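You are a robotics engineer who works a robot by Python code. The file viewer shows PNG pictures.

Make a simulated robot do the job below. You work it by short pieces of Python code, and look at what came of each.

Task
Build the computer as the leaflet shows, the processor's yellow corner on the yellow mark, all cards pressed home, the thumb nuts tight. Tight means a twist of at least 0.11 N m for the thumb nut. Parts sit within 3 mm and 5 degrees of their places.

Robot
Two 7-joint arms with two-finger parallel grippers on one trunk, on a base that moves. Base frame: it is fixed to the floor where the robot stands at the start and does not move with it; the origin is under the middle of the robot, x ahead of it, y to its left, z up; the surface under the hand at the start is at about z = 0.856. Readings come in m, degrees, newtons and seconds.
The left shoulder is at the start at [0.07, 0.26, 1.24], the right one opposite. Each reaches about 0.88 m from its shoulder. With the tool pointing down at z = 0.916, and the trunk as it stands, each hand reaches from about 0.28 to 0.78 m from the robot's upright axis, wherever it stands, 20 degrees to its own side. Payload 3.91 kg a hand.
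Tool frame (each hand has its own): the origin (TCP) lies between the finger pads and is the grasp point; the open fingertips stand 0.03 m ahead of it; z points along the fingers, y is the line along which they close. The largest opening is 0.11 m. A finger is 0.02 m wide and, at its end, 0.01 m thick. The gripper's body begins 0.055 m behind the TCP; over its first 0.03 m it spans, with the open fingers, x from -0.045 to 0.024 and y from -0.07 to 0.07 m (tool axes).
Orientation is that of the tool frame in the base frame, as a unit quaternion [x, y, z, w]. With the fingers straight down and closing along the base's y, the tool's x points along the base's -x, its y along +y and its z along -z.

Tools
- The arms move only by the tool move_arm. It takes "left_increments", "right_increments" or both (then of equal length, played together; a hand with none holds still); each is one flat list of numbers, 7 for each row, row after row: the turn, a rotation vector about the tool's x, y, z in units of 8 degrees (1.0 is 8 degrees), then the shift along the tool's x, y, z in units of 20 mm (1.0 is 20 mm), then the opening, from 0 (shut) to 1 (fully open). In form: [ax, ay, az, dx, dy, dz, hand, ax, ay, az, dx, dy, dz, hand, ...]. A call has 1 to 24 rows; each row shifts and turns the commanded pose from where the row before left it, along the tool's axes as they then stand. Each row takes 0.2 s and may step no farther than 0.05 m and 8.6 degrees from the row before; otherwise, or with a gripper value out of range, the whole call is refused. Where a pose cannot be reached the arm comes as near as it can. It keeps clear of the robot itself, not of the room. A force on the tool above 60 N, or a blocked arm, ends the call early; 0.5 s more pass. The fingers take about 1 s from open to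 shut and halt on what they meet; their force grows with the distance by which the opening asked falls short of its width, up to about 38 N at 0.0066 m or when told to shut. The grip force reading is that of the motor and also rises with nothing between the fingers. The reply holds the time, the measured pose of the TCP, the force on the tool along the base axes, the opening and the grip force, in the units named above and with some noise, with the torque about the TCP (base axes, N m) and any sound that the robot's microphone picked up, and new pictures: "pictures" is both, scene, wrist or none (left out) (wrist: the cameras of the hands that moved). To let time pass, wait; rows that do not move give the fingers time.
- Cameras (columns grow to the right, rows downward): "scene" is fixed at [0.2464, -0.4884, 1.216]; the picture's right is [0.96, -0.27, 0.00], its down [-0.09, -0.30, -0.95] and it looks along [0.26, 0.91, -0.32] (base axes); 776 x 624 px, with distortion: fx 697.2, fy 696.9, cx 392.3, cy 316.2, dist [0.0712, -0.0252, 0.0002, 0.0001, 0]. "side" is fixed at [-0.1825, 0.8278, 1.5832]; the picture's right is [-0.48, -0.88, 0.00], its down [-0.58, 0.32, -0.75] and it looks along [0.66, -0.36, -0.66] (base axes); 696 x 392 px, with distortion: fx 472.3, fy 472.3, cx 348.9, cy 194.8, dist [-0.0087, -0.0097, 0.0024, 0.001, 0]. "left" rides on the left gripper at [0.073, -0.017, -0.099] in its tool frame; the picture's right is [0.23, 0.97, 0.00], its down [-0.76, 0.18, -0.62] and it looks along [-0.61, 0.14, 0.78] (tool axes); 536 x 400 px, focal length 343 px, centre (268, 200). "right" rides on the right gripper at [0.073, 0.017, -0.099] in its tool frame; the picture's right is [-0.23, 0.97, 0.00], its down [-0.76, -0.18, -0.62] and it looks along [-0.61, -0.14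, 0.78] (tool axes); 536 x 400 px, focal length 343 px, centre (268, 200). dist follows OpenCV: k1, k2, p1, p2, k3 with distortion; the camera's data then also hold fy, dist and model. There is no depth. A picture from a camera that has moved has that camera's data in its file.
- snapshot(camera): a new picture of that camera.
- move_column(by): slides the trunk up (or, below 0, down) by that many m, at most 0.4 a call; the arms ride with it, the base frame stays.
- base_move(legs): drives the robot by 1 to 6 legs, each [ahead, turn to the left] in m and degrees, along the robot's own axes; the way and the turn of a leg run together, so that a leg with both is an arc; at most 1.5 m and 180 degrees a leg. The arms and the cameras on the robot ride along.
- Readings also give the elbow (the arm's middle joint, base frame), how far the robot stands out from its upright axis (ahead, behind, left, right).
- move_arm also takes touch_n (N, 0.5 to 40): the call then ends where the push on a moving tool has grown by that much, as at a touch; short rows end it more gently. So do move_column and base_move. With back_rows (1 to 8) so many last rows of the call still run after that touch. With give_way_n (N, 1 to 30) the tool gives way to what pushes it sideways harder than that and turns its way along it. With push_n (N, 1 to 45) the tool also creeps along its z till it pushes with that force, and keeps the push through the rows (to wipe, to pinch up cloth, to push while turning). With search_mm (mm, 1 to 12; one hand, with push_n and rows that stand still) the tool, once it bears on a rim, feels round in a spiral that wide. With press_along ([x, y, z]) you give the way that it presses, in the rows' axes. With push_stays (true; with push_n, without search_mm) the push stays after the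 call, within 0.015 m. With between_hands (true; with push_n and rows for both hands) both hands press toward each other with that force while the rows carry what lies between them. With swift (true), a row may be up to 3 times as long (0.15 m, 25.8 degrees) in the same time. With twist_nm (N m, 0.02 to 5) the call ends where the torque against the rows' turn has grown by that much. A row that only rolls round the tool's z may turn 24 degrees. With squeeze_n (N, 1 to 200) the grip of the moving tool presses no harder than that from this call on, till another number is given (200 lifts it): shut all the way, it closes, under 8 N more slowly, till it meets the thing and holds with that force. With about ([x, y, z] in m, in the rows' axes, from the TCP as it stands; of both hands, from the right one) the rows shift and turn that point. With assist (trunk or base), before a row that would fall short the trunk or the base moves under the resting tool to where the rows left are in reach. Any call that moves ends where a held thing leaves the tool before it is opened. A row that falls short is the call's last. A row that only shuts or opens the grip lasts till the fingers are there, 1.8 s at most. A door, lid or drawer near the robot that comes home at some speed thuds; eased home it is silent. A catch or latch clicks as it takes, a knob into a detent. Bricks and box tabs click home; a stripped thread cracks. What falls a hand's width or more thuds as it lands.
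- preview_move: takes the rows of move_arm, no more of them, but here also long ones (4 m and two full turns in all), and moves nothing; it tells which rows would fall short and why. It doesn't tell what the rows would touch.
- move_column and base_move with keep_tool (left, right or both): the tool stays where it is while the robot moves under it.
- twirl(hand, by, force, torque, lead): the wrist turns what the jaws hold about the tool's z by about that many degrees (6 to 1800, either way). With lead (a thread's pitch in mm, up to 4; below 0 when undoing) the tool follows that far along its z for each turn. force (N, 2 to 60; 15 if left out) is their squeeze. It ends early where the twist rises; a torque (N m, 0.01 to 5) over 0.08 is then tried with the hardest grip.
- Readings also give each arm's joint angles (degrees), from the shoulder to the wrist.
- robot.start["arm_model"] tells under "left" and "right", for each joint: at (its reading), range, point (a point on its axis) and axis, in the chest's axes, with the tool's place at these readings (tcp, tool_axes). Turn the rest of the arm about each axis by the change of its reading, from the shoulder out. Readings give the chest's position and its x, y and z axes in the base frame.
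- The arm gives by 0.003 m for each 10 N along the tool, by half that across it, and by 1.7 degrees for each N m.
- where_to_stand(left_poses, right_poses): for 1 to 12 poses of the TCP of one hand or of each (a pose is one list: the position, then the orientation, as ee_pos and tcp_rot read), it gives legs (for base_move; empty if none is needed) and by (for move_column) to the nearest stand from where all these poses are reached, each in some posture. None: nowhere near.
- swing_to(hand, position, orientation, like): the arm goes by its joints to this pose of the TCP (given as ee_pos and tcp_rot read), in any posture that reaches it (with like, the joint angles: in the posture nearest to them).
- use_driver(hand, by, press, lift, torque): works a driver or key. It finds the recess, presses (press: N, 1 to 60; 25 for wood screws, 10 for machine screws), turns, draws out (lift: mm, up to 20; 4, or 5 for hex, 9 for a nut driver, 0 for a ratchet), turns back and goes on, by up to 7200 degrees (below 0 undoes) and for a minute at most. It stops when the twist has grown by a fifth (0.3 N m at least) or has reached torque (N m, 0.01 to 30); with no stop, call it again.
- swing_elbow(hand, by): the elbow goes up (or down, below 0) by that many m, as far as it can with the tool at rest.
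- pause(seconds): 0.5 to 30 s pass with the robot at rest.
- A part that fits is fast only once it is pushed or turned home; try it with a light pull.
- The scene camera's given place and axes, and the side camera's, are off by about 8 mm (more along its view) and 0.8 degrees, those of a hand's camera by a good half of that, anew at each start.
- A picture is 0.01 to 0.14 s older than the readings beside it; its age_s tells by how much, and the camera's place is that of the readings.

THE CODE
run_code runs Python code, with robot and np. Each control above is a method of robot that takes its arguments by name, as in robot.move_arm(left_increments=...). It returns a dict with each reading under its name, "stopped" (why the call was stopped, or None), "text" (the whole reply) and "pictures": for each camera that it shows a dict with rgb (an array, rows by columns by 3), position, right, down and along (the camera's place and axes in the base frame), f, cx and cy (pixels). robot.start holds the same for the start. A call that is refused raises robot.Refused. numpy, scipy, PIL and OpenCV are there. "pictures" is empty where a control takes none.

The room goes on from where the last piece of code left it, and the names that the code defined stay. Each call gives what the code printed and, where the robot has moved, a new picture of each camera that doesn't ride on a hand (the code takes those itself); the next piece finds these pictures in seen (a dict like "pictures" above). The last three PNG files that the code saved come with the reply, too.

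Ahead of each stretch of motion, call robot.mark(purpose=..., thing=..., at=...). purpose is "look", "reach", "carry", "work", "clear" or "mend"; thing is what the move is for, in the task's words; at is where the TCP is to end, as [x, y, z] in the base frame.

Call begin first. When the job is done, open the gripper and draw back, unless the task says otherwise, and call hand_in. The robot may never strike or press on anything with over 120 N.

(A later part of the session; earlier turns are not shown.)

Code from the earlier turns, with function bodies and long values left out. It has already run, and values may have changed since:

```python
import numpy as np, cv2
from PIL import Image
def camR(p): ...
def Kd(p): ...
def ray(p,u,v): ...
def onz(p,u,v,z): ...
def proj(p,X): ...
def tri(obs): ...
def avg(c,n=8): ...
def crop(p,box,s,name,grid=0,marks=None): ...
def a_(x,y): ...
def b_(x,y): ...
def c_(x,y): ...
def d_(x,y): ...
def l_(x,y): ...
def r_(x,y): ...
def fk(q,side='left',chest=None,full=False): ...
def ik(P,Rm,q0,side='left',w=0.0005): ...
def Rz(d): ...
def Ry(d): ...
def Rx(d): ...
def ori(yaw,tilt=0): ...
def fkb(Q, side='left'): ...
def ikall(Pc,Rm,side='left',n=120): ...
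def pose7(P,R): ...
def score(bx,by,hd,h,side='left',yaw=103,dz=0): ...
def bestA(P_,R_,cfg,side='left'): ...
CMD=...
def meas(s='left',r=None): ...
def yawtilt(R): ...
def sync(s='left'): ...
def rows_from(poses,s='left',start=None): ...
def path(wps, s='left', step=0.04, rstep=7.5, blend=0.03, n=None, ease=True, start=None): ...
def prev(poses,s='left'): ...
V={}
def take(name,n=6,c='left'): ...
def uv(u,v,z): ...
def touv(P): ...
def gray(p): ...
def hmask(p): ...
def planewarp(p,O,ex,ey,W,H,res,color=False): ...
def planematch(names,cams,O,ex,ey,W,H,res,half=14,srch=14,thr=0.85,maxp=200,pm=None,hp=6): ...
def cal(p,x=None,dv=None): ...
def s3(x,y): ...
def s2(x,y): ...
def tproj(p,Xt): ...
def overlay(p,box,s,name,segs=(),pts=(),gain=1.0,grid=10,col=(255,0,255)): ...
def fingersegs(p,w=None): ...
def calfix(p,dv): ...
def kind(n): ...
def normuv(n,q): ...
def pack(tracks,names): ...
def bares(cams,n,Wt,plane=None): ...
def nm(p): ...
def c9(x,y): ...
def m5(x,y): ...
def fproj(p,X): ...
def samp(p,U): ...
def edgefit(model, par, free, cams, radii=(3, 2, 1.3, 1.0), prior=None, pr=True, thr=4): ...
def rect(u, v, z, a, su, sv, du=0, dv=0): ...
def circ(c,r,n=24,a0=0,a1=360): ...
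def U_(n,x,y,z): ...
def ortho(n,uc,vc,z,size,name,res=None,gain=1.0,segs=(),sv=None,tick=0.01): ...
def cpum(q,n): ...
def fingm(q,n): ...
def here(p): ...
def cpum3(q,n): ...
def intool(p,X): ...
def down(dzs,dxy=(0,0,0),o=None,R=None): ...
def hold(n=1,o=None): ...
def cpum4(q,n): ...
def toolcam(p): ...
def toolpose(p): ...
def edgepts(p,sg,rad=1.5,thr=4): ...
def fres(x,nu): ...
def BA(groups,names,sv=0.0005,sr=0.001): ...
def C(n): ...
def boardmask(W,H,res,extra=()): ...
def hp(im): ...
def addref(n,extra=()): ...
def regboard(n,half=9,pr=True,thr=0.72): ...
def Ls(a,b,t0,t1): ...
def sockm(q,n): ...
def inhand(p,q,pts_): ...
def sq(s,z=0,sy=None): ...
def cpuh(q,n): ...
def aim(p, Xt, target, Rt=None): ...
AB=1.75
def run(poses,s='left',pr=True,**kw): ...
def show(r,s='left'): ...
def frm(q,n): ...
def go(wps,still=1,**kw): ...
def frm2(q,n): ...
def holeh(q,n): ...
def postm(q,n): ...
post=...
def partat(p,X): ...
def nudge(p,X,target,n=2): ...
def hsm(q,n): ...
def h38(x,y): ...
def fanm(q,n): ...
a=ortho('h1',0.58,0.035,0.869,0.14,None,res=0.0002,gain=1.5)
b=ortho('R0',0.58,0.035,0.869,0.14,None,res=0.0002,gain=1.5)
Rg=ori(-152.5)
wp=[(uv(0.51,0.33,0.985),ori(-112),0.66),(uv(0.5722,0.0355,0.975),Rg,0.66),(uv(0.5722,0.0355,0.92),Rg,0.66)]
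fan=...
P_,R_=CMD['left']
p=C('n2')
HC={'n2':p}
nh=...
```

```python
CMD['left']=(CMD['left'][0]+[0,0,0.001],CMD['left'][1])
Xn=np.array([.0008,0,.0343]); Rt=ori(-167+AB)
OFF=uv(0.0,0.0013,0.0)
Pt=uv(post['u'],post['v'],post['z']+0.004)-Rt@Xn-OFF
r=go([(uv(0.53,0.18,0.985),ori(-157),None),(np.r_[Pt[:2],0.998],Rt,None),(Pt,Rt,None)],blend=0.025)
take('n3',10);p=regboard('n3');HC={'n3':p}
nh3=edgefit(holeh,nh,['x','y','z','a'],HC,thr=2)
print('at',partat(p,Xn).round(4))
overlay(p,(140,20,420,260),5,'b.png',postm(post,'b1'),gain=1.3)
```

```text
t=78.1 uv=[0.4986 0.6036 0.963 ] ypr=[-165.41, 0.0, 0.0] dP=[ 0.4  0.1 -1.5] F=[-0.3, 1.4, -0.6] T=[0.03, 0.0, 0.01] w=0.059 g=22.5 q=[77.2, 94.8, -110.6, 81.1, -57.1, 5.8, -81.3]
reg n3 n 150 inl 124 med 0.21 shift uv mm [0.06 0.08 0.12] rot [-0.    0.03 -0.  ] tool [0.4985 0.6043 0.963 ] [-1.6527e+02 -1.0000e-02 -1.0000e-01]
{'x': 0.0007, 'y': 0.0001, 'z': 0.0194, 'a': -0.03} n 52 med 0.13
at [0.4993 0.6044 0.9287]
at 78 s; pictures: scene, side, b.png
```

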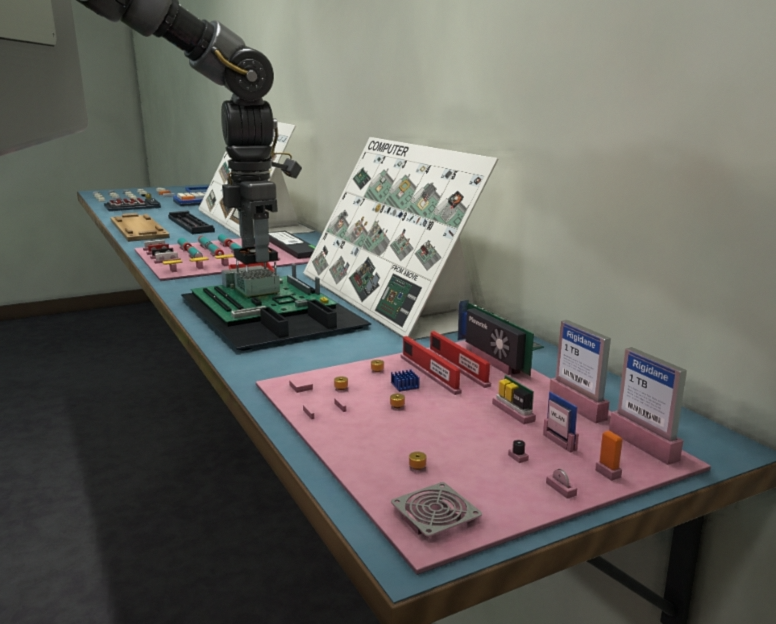

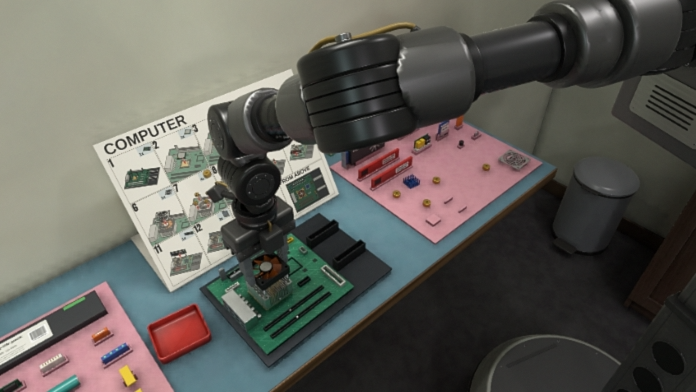

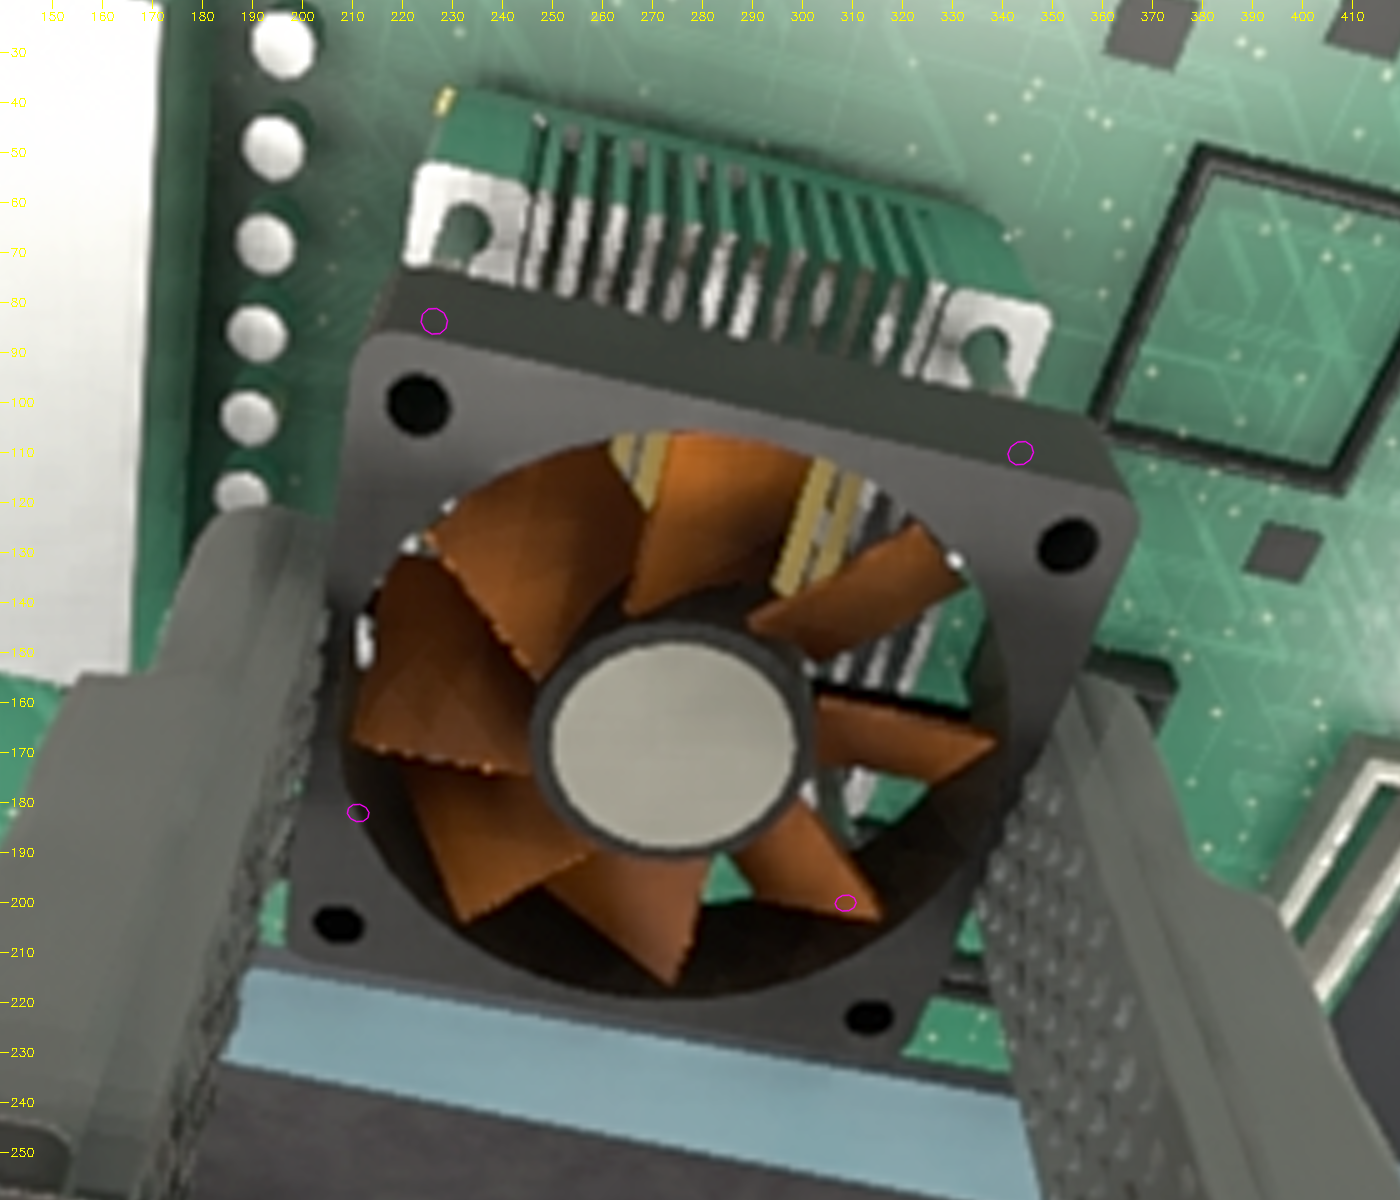

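```python
r=run(down([0.001,0.002,0.003,0.003,0.002,0.002,0.002,0.003,0.003,0.002]+[0.001]*7,dxy=uv(-0.0003,0.0003,0)),touch_n=5)
take('n4',10);p=regboard('n4');HC={'n4':p}
nh3=edgefit(holeh,nh,['x','y','z','a','ax','ay'],HC,thr=2)
print('at',partat(p,Xn).round(4))
overlay(p,(140,20,420,260),5,'b.png',[],gain=1.3)
```

```text
t=82.2 uv=[0.4972 0.603  0.9368] ypr=[-165.3, 0.13, -0.1] dP=[-0.7 -0.9  0. ] F=[-0.9, -1.0, 1.7] T=[0.02, -0.03, 0.02] w=0.059 g=22.2 q=[73.7, 92.2, -114.1, 79.1, -50.3, 7.5, -79.6]
   > stopped in row 17 (left hand): the force on the tool changed by as much as was asked; the commanded pose now lies on the row's line, as far along as the tool got
reg n4 n 158 inl 135 med 0.22 shift uv mm [-0.25  0.57  0.3 ] rot [ 0.03  0.05 -0.03] tool [0.4984 0.6043 0.937 ] [-1.6524e+02  5.0000e-02 -1.6000e-01]
{'x': -0.0003, 'y': -0.0001, 'z': 0.0204, 'a': 0.25, 'ax': -1.17, 'ay': -0.67} n 47 med 0.29
at [0.4992 0.6044 0.9027]
at 82 s; pictures: scene, side, b.png
```

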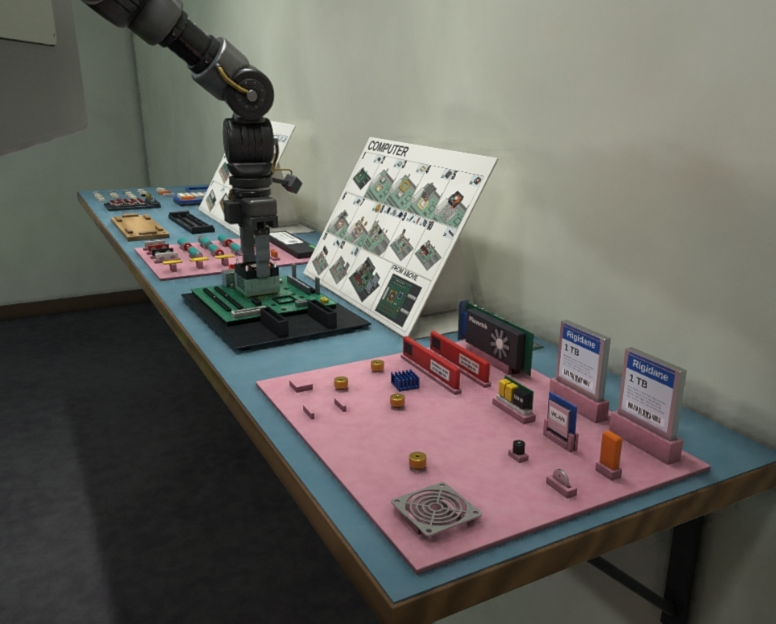

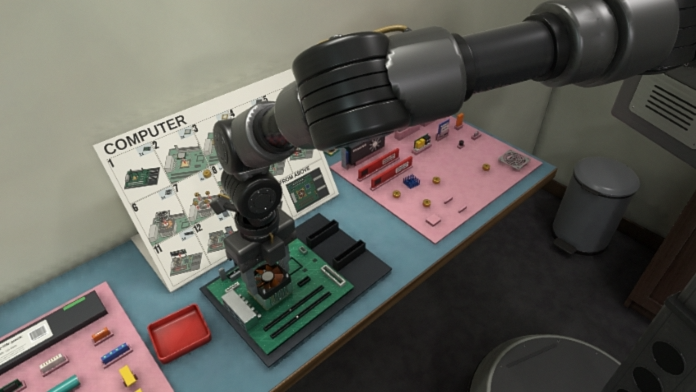

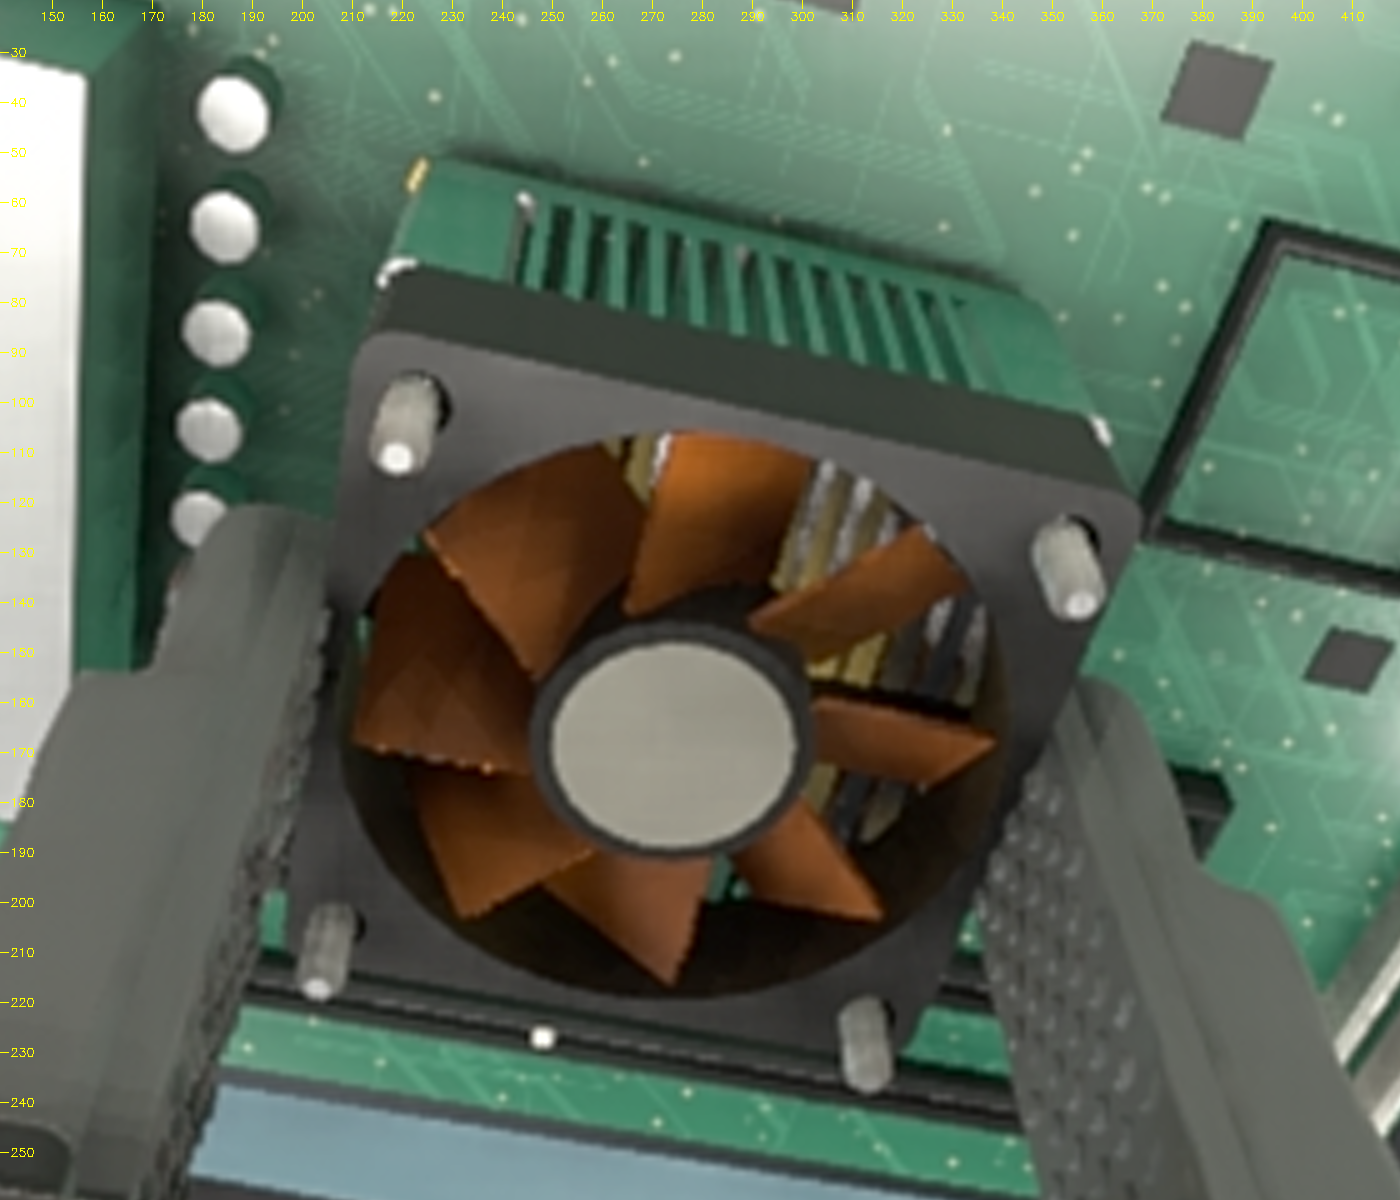

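```python
g3=np.array([U_('R0',*s2(*q),0.865) for q in [(363,34),(513,79),(426,132)]]);print(g3)
gc=(g3[0]+g3[1])/2; d=g3[2]-g3[0]; ga=np.degrees(np.arctan2(d[1],d[0]));print(gc,ga)
robot.mark(purpose="clear",thing="fan",at=uv(0.498,0.604,0.975).tolist())
r=run(hold(1,0.63),pr=False)
P_,R_=CMD['left']
r=go([(np.r_[P_[:2],0.975],None,None)],still=0,step=0.035,pr=False)
for y in (-77+ga,-167+ga):
    prev(path([(uv(0.48,0.3,0.98),ori((y-165)/2),0.66),(uv(gc[0],gc[1],0.96),ori(y),0.66),(uv(gc[0],gc[1],0.89),ori(y),0.66)],step=0.045))
```

```text
[[ 0.409  -0.1107  0.865 ]
 [ 0.4564 -0.0576  0.865 ]
 [ 0.4591 -0.1079  0.865 ]]
[ 0.4327  -0.08415  0.865  ] 3.1988315936910885
every row is in reach
every row is in reach
at 84 s; pictures: scene, side
```

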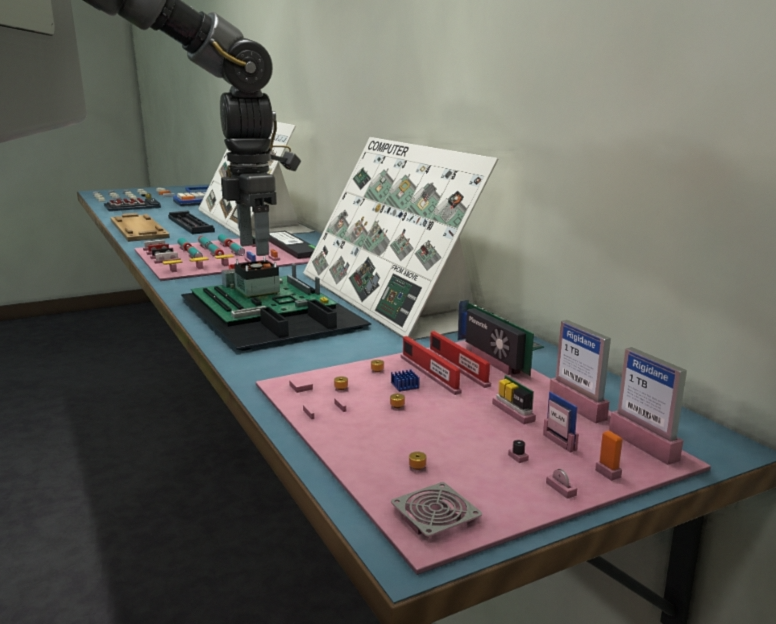

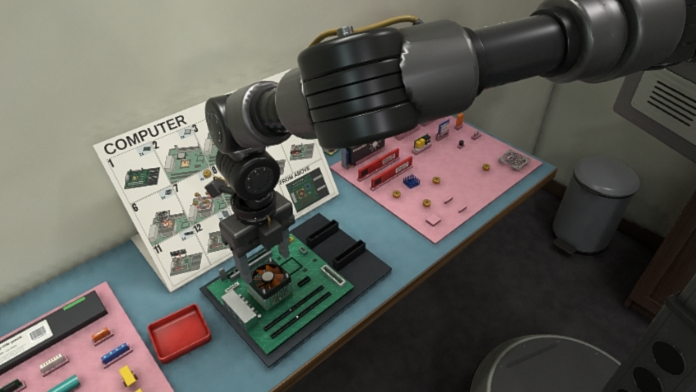

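```python
robot.mark(purpose="reach",thing="fan grille",at=uv(gc[0],gc[1],0.892).tolist())
Rg=ori(-167+ga)
r=go([(uv(0.485,0.3,0.975),Rg,0.63),(uv(gc[0],gc[1],0.955),Rg,0.63),(uv(gc[0],gc[1],0.91),Rg,0.63)])
p=take('g1',10);here(p);p=C('g1')
gr=edgefit(hsm,dict(u=gc[0],v=gc[1],z=.865,a=ga,d=.05,r=.0025),['u','v','z','a','r'],{'g1':p},radii=(4,3,2,1.3,1),thr=2)
print(intool(p,uv(gr['u'],gr['v'],gr['z'])))
overlay(p,(100,0,500,280),3.8,'a.png',hsm(gr,'g1'),gain=1.2)
```

```text
t=88.1 uv=[ 0.4329 -0.0849  0.9103] ypr=[-163.56, -0.1, -0.13] dP=[ 0.2 -0.7  0.3] F=[0.2, 0.1, 0.6] T=[0.03, -0.04, 0.0] w=0.0689 g=0.1 q=[76.3, 6.1, -113.8, 99.1, -67.1, -17.3, 24.8]
tool uv [ 0.4334 -0.0842  0.9106] [-1.6356e+02 -8.0000e-02 -1.1000e-01] err vs cmd (uv mm) [ 0.7 -0.1  0.6]
{'u': 0.4343, 'v': -0.0839, 'z': 0.8647, 'a': 3.06, 'r': 0.0025} n 52 med 0.12
[ 0.99 -0.14 45.93]
at 88 s; pictures: scene, side, a.png
```

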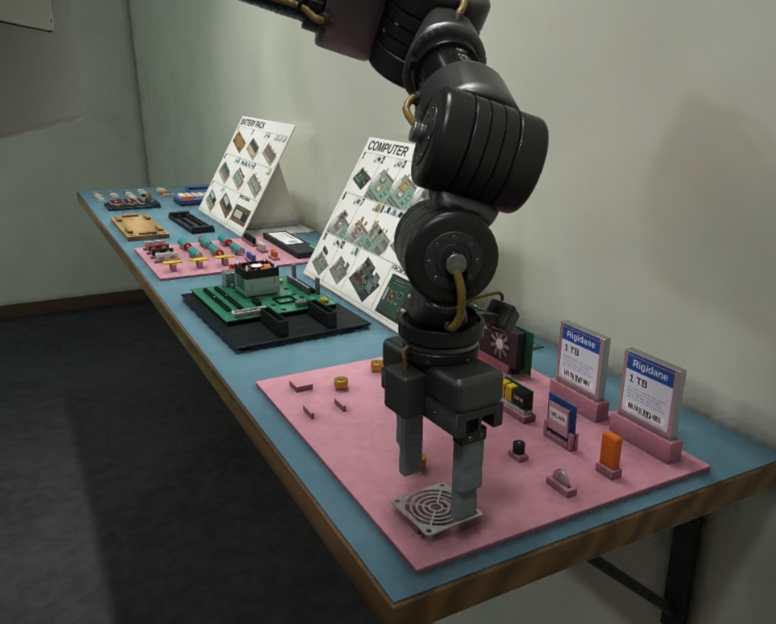

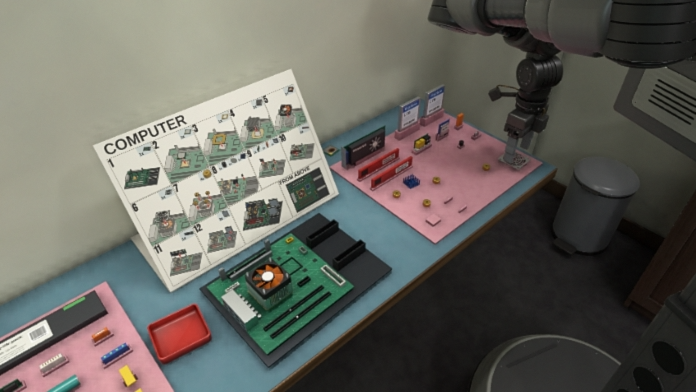

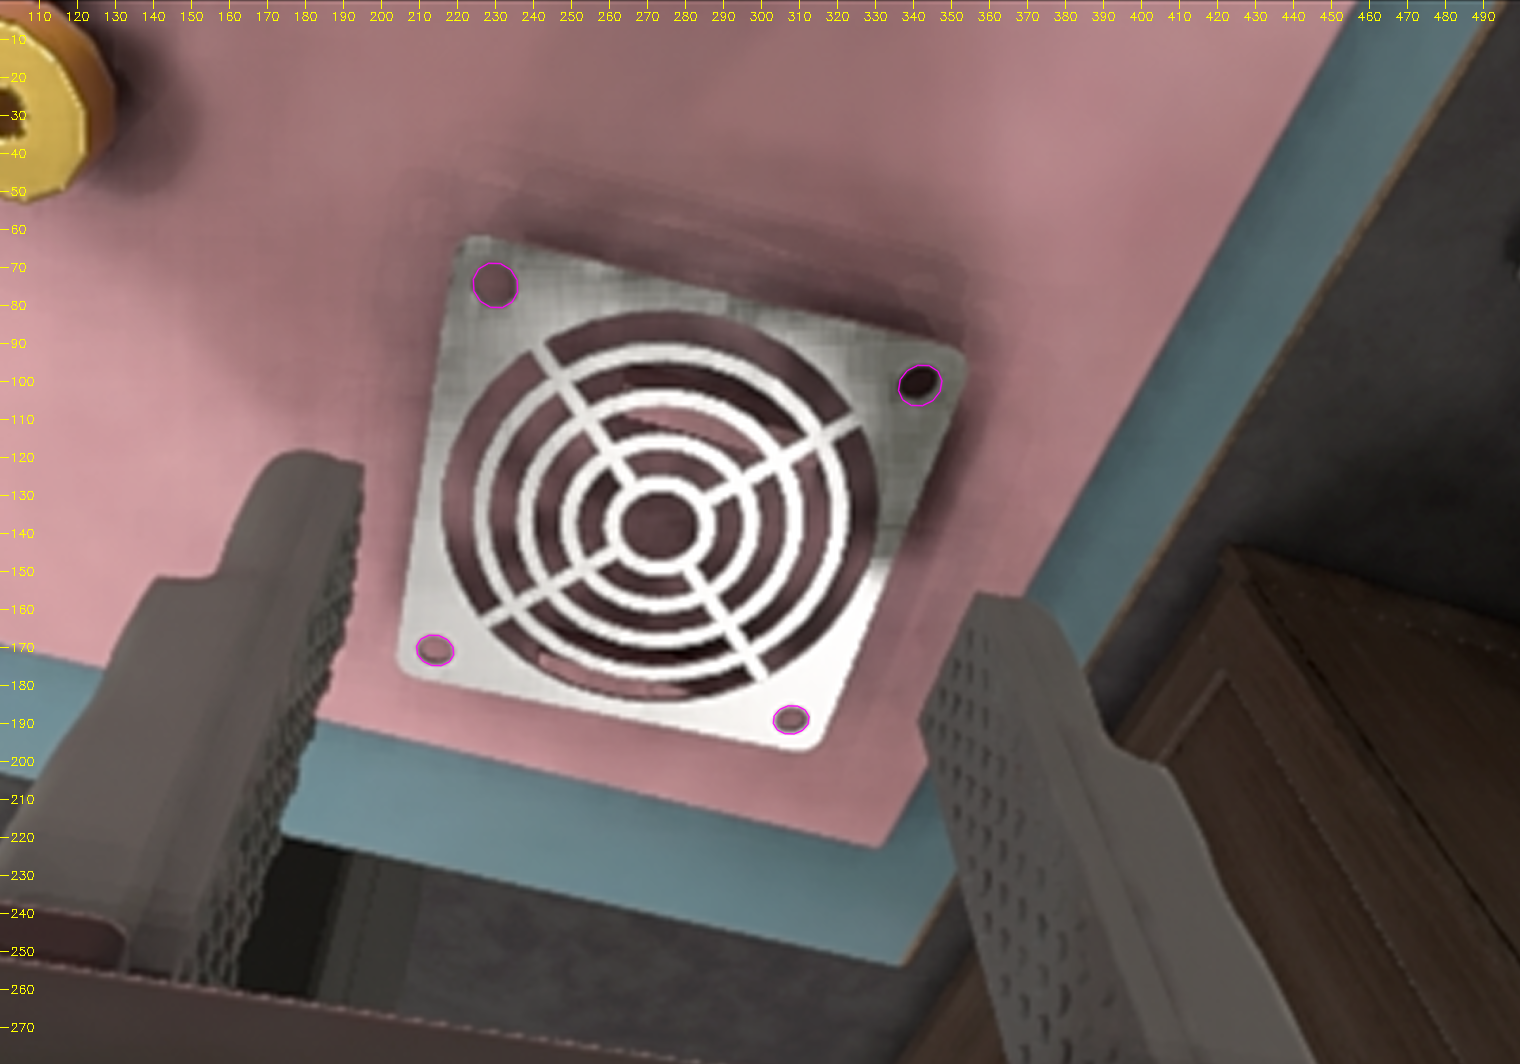

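```python
P_,R_=CMD['left']
r=go([(P_+uv(0.0007,0.0002,-0.0188),None,None)],still=0,step=0.012)
r=run(hold(1,0.0),squeeze_n=16)
robot.mark(purpose="carry",thing="fan grille",at=uv(0.499,0.605,0.947).tolist())
r=run(down([-0.004,-0.012,-0.016,-0.01,0]))
p=take('g2',10);here(p);p=C('g2');HC={'g2':p}
gh=edgefit(holeh,dict(x=0,y=0,z=.027,a=0,ax=0,ay=0,r=.0025,s=.0597,far=1),['x','y','z','a','r'],HC,radii=(4,3,2,1.3,1),thr=2)
gh2=edgefit(holeh,gh,['x','y','z','a','r','ax','ay'],HC,thr=2)
overlay(p,(150,60,410,280),5.5,'a.png',holeh(gh,'g2'),gain=1.2)
```

```text
t=89.1 uv=[ 0.433  -0.0847  0.89  ] ypr=[-163.56, -0.1, -0.13] dP=[-0.4 -0.7 -1.2] F=[-0.3, 0.1, -0.4] T=[0.0, -0.01, -0.04] w=0.0689 g=0.1 q=[75.2, 5.5, -115.6, 97.0, -64.9, -17.7, 23.2]
t=90.3 uv=[ 0.4335 -0.0851  0.8905] ypr=[-163.56, -0.1, -0.13] dP=[ 0.1 -1.1 -0.7] F=[0.1, 0.4, -0.4] T=[0.02, 0.0, 0.02] w=0.0593 g=13.9 q=[75.3, 5.5, -115.6, 96.9, -64.9, -17.6, 23.2]
t=91.5 uv=[ 0.4338 -0.0852  0.9345] ypr=[-163.56, -0.1, -0.13] dP=[ 0.4 -1.2  1.3] F=[-0.5, -0.1, 0.9] T=[0.01, 0.0, -0.03] w=0.0593 g=13.3 q=[79.5, 6.3, -112.7, 102.6, -69.0, -15.2, 27.9]
tool uv [ 0.434  -0.085   0.9339] [-1.6348e+02 -4.0000e-02 -9.0000e-02] err vs cmd (uv mm) [ 0.6 -1.1  0.7]
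{'x': 0.001, 'y': 0.0, 'z': 0.0252, 'a': 0.52, 'r': 0.0024} n 87 med 0.16
{'x': 0.0005, 'y': 0.0001, 'z': 0.0264, 'a': 0.33, 'r': 0.0024, 'ax': -0.18, 'ay': -1.26} n 92 med 0.13
at 92 s; pictures: scene, side, a.png
```

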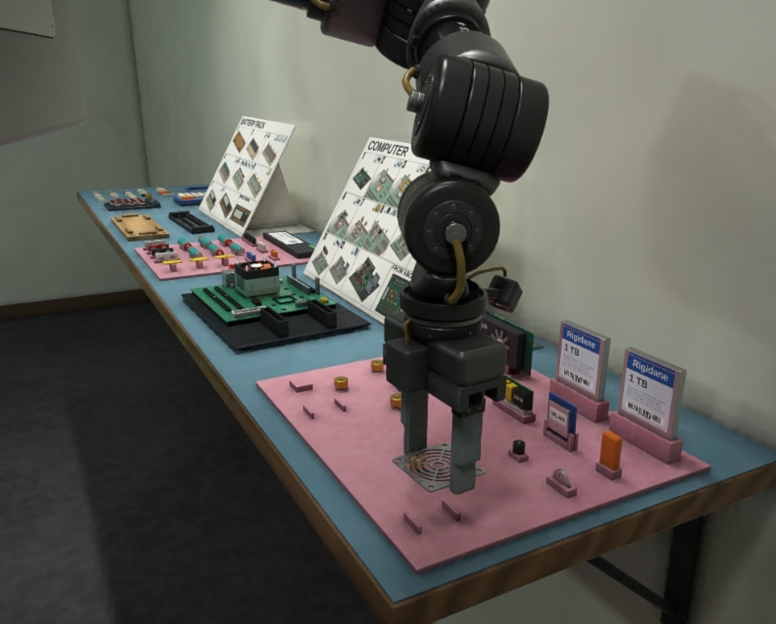

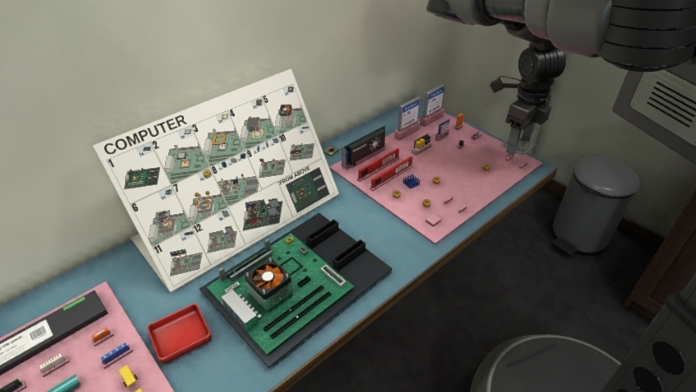

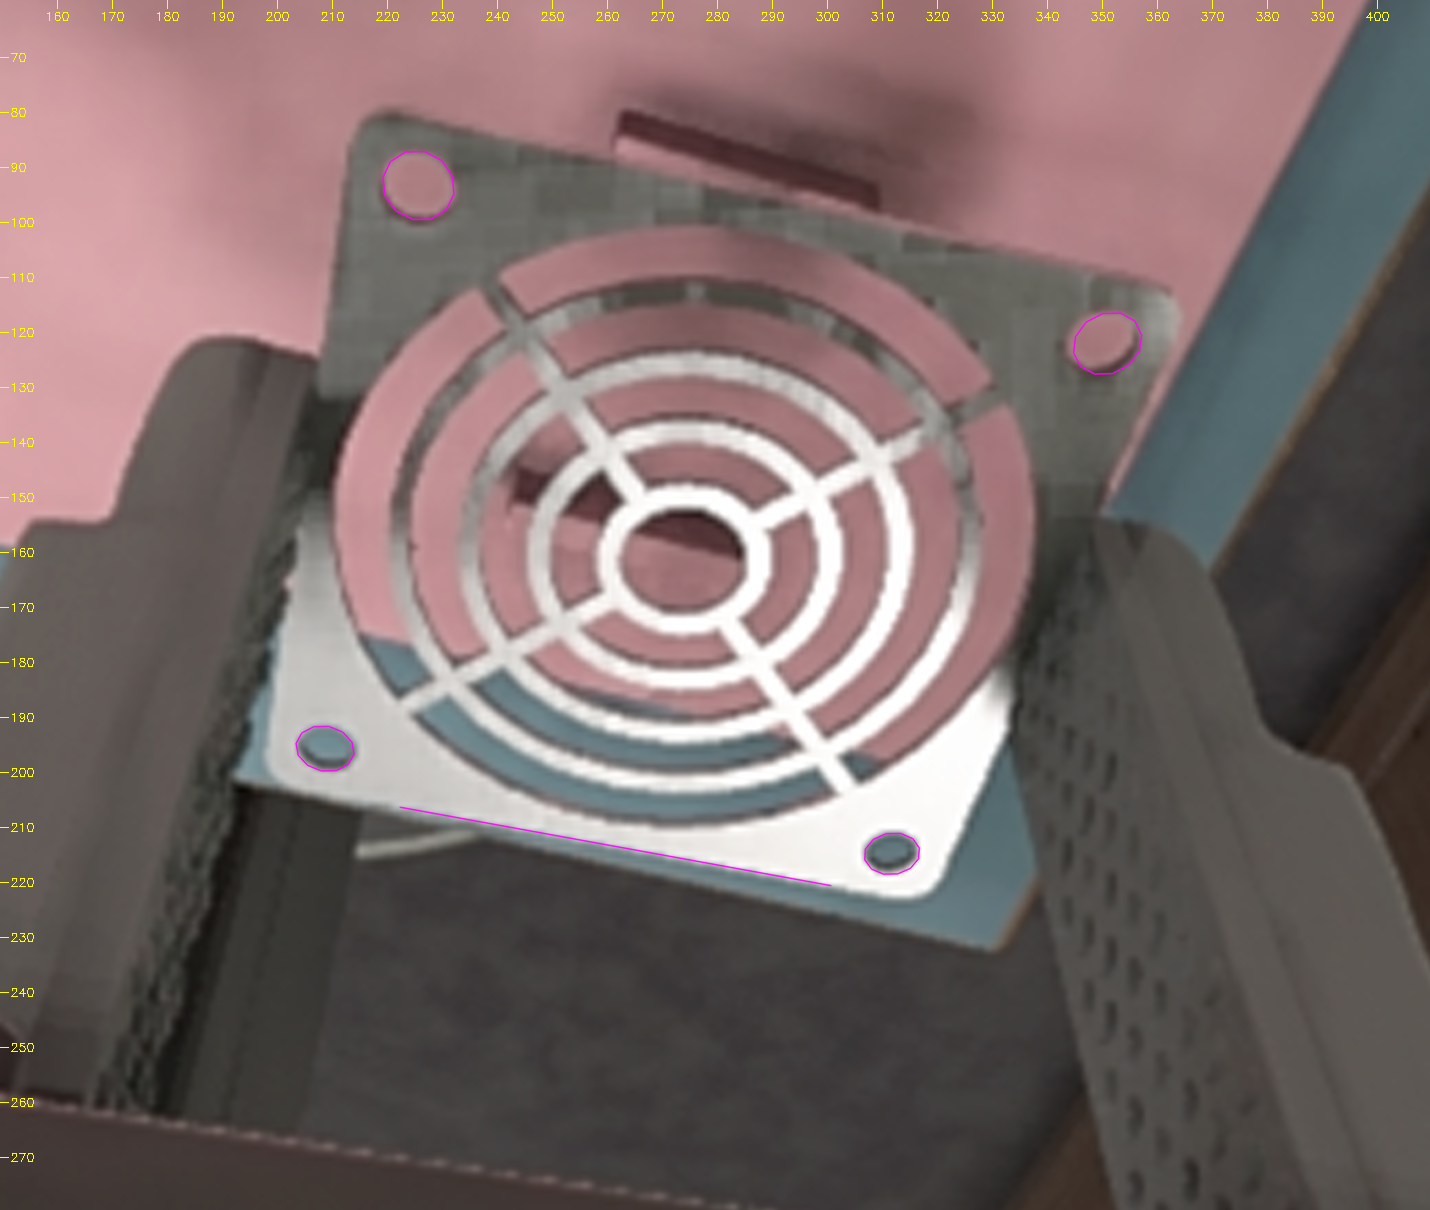

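```python
Xg=np.array([.0007,0.0001,.027]); Rt=ori(-167+AB+0.35)
OFF=uv(0.0003,0.0008,-0.001)
Pt=uv(post['u'],post['v'],post['z']+0.004)-Rt@Xg-OFF
r=go([(uv(0.47,0.15,0.98),Rt,None),(np.r_[Pt[:2],0.99],Rt,None),(Pt,Rt,None)],blend=0.025)
take('g3',10);p=regboard('g3');HC={'g3':p}
gh3=edgefit(holeh,gh2,['x','y','z','a','ax','ay'],HC,thr=2)
print('at',partat(p,Xg).round(4))
overlay(p,(140,20,420,260),5,'b.png',postm(post,'b1'),gain=1.3)
```

```text
t=95.8 uv=[0.4984 0.6059 0.9598] ypr=[-164.71, 0.11, 0.02] dP=[0.4 1.8 1.6] F=[0.6, 0.9, -0.5] T=[0.02, 0.04, 0.0] w=0.0593 g=13.7 q=[82.8, 94.4, -117.5, 80.3, -55.6, 6.0, -81.0]
reg g3 n 165 inl 140 med 0.19 shift uv mm [-0.78 -0.1  -0.76] rot [ 0.02  0.03 -0.04] tool [0.4978 0.6055 0.959 ] [-1.6469e+02  1.5000e-01  2.0000e-02]
{'x': 0.0005, 'y': 0.0, 'z': 0.0259, 'a': 0.29, 'ax': -0.13, 'ay': -0.2} n 90 med 0.13
at [0.4986 0.6054 0.932 ]
at 96 s; pictures: scene, side, b.png
```

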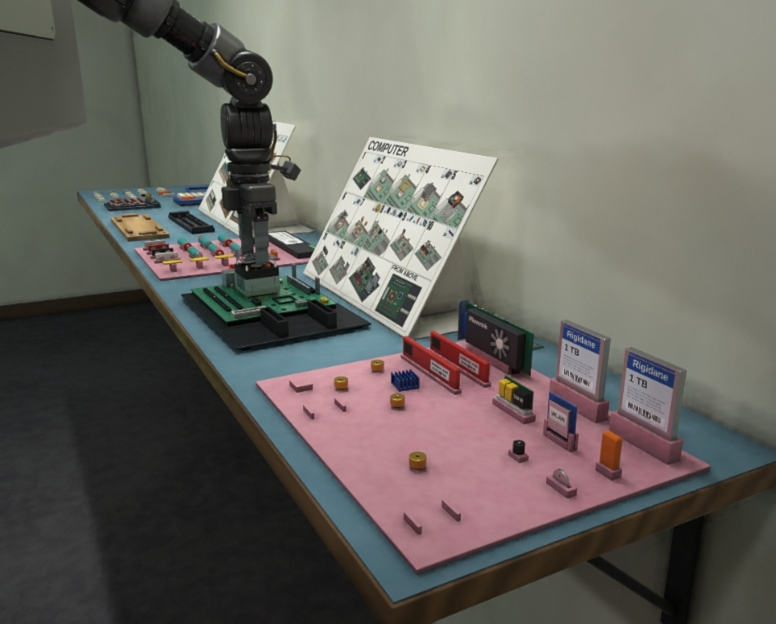

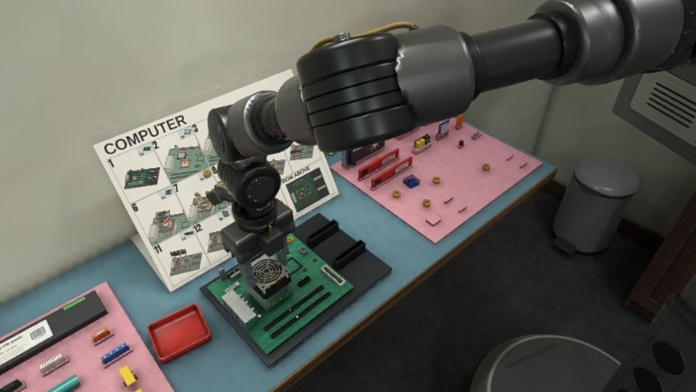

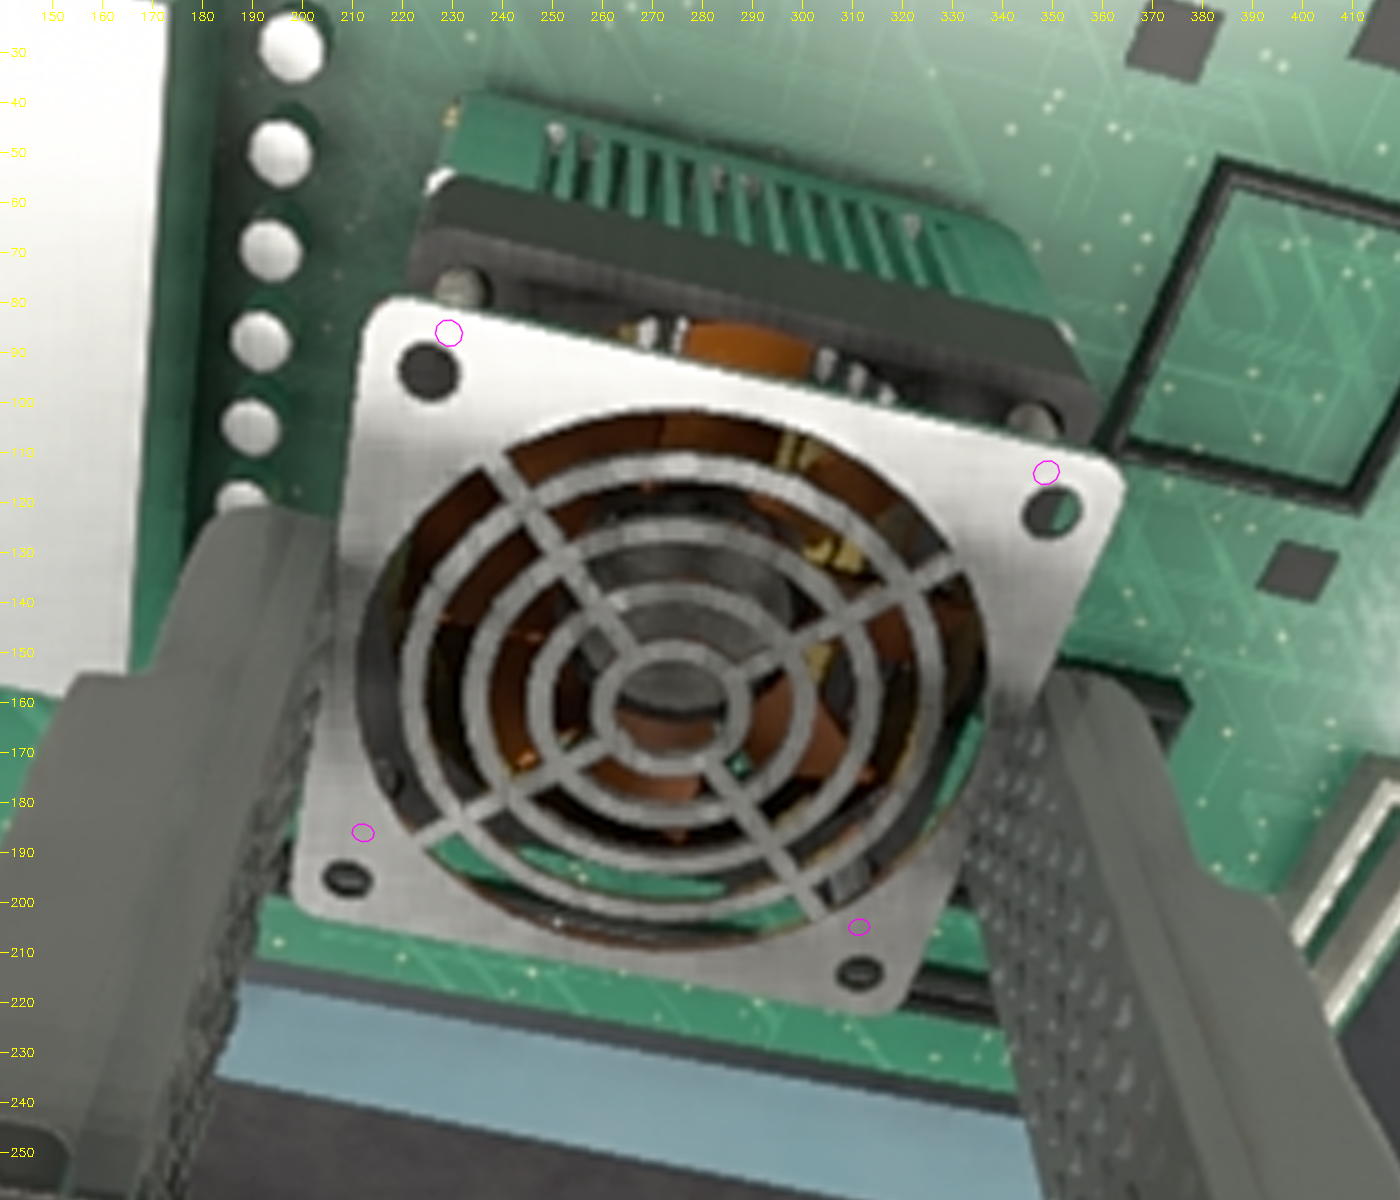

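```python
r=run(down([0.002,0.002,0.002,0.002,0.0015]+[0.001]*9,dxy=uv(0.0006,-0.0008,0)),touch_n=3.5)
take('g4',10);p=regboard('g4');HC={'g4':p}
gh4=edgefit(holeh,gh3,['x','y','z','a','ax','ay'],HC,thr=2)
print('at',partat(p,Xg).round(4))
overlay(p,(140,20,420,260),5,'b.png',postm(post,'b1'),gain=1.3)
```

```text
t=97.2 uv=[0.4988 0.6036 0.9518] ypr=[-164.71, 0.0, 0.0] dP=[0.2 0.2 0. ] F=[0.6, 1.0, 0.2] T=[-0.02, -0.01, -0.03] w=0.0593 g=13.4 q=[82.0, 93.7, -118.4, 80.1, -53.9, 6.4, -80.4]
   > stopped in row 4 (left hand): the force on the tool changed by as much as was asked; the commanded pose now lies on the row's line, as far along as the tool got
reg g4 n 162 inl 133 med 0.21 shift uv mm [-0.55  0.7   0.05] rot [ 0.04  0.03 -0.  ] tool [0.4988 0.6043 0.9525] [-1.6469e+02  1.0000e-01 -0.0000e+00]
{'x': 0.0005, 'y': 0.0, 'z': 0.0259, 'a': 0.29, 'ax': -0.26, 'ay': -0.51} n 91 med 0.13
at [0.4995 0.6042 0.9255]
at 97 s; pictures: scene, side, b.png
```

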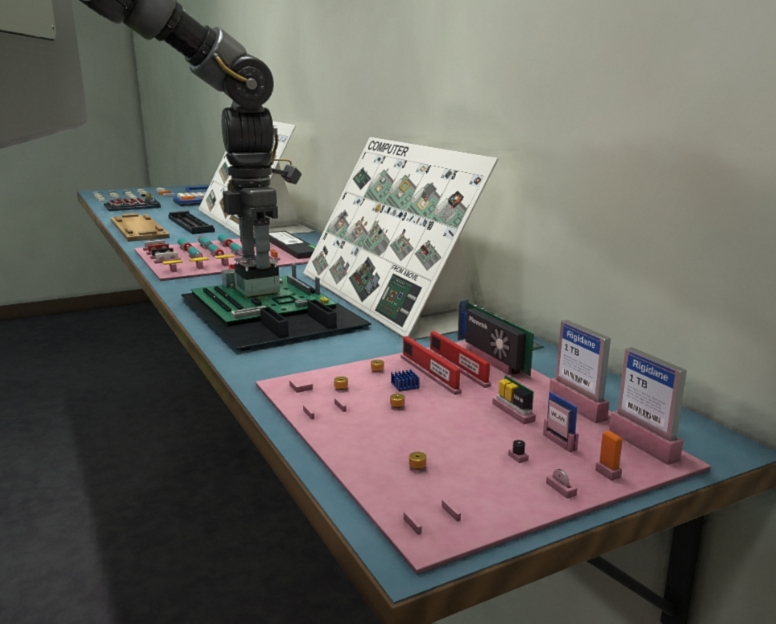

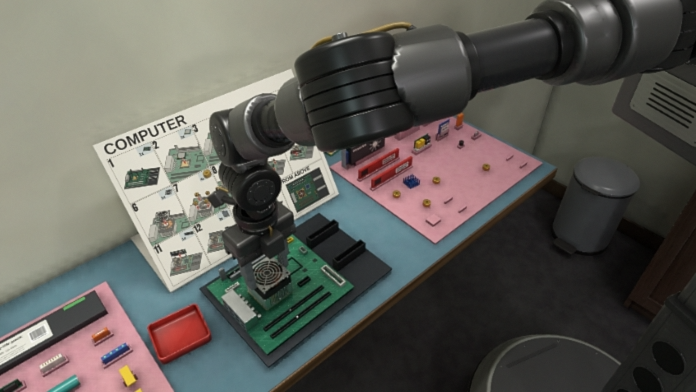

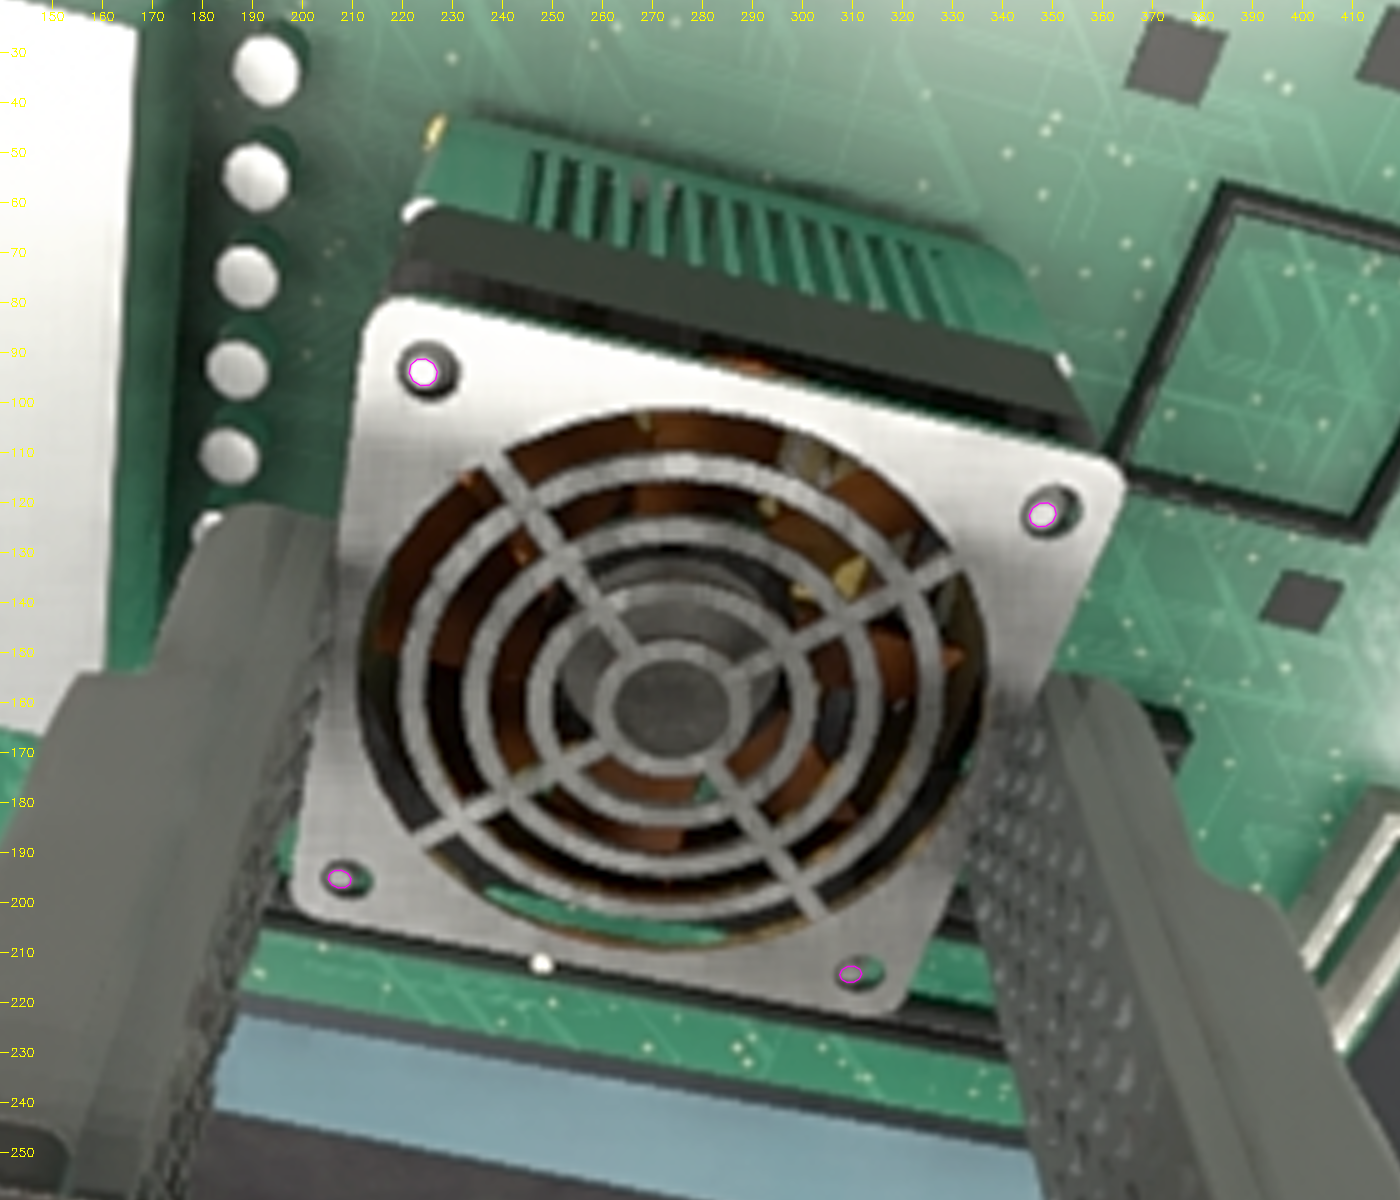

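```python
r=run(down([-0.0002,0.001,0.0015,0.0015]+[0.001]*7,dxy=uv(-0.0003,0.0006,0)),touch_n=3.5)
take('g5',10);p=regboard('g5');HC={'g5':p}
gh4=edgefit(holeh,gh3,['x','y','z','a','ax','ay'],HC,thr=2)
print('at',partat(p,Xg).round(4))
overlay(p,(140,20,420,260),5,'b.png',postm(post,'b1'),gain=1.3)
```

```text
t=99.1 uv=[0.4976 0.6054 0.9485] ypr=[-164.71, 0.0, 0.0] dP=[-0.6  1.4  0. ] F=[-1.4, -0.3, 2.9] T=[-0.02, 0.05, -0.01] w=0.0593 g=13.6 q=[81.2, 93.3, -118.8, 79.7, -52.8, 6.8, -80.1]
   > stopped in row 7 (left hand): the force on the tool changed by as much as was asked; the commanded pose now lies on the row's line, as far along as the tool got
reg g5 n 157 inl 136 med 0.19 shift uv mm [-0.05 -1.06 -0.02] rot [ 0.01  0.   -0.03] tool [0.4984 0.6043 0.9487] [-1.6469e+02  7.0000e-02 -2.0000e-02]
{'x': 0.0006, 'y': -0.0, 'z': 0.0259, 'a': 0.4, 'ax': 0.06, 'ay': -0.46} n 87 med 0.12
at [0.4991 0.6042 0.9217]
at 99 s; pictures: scene, side, b.png
```

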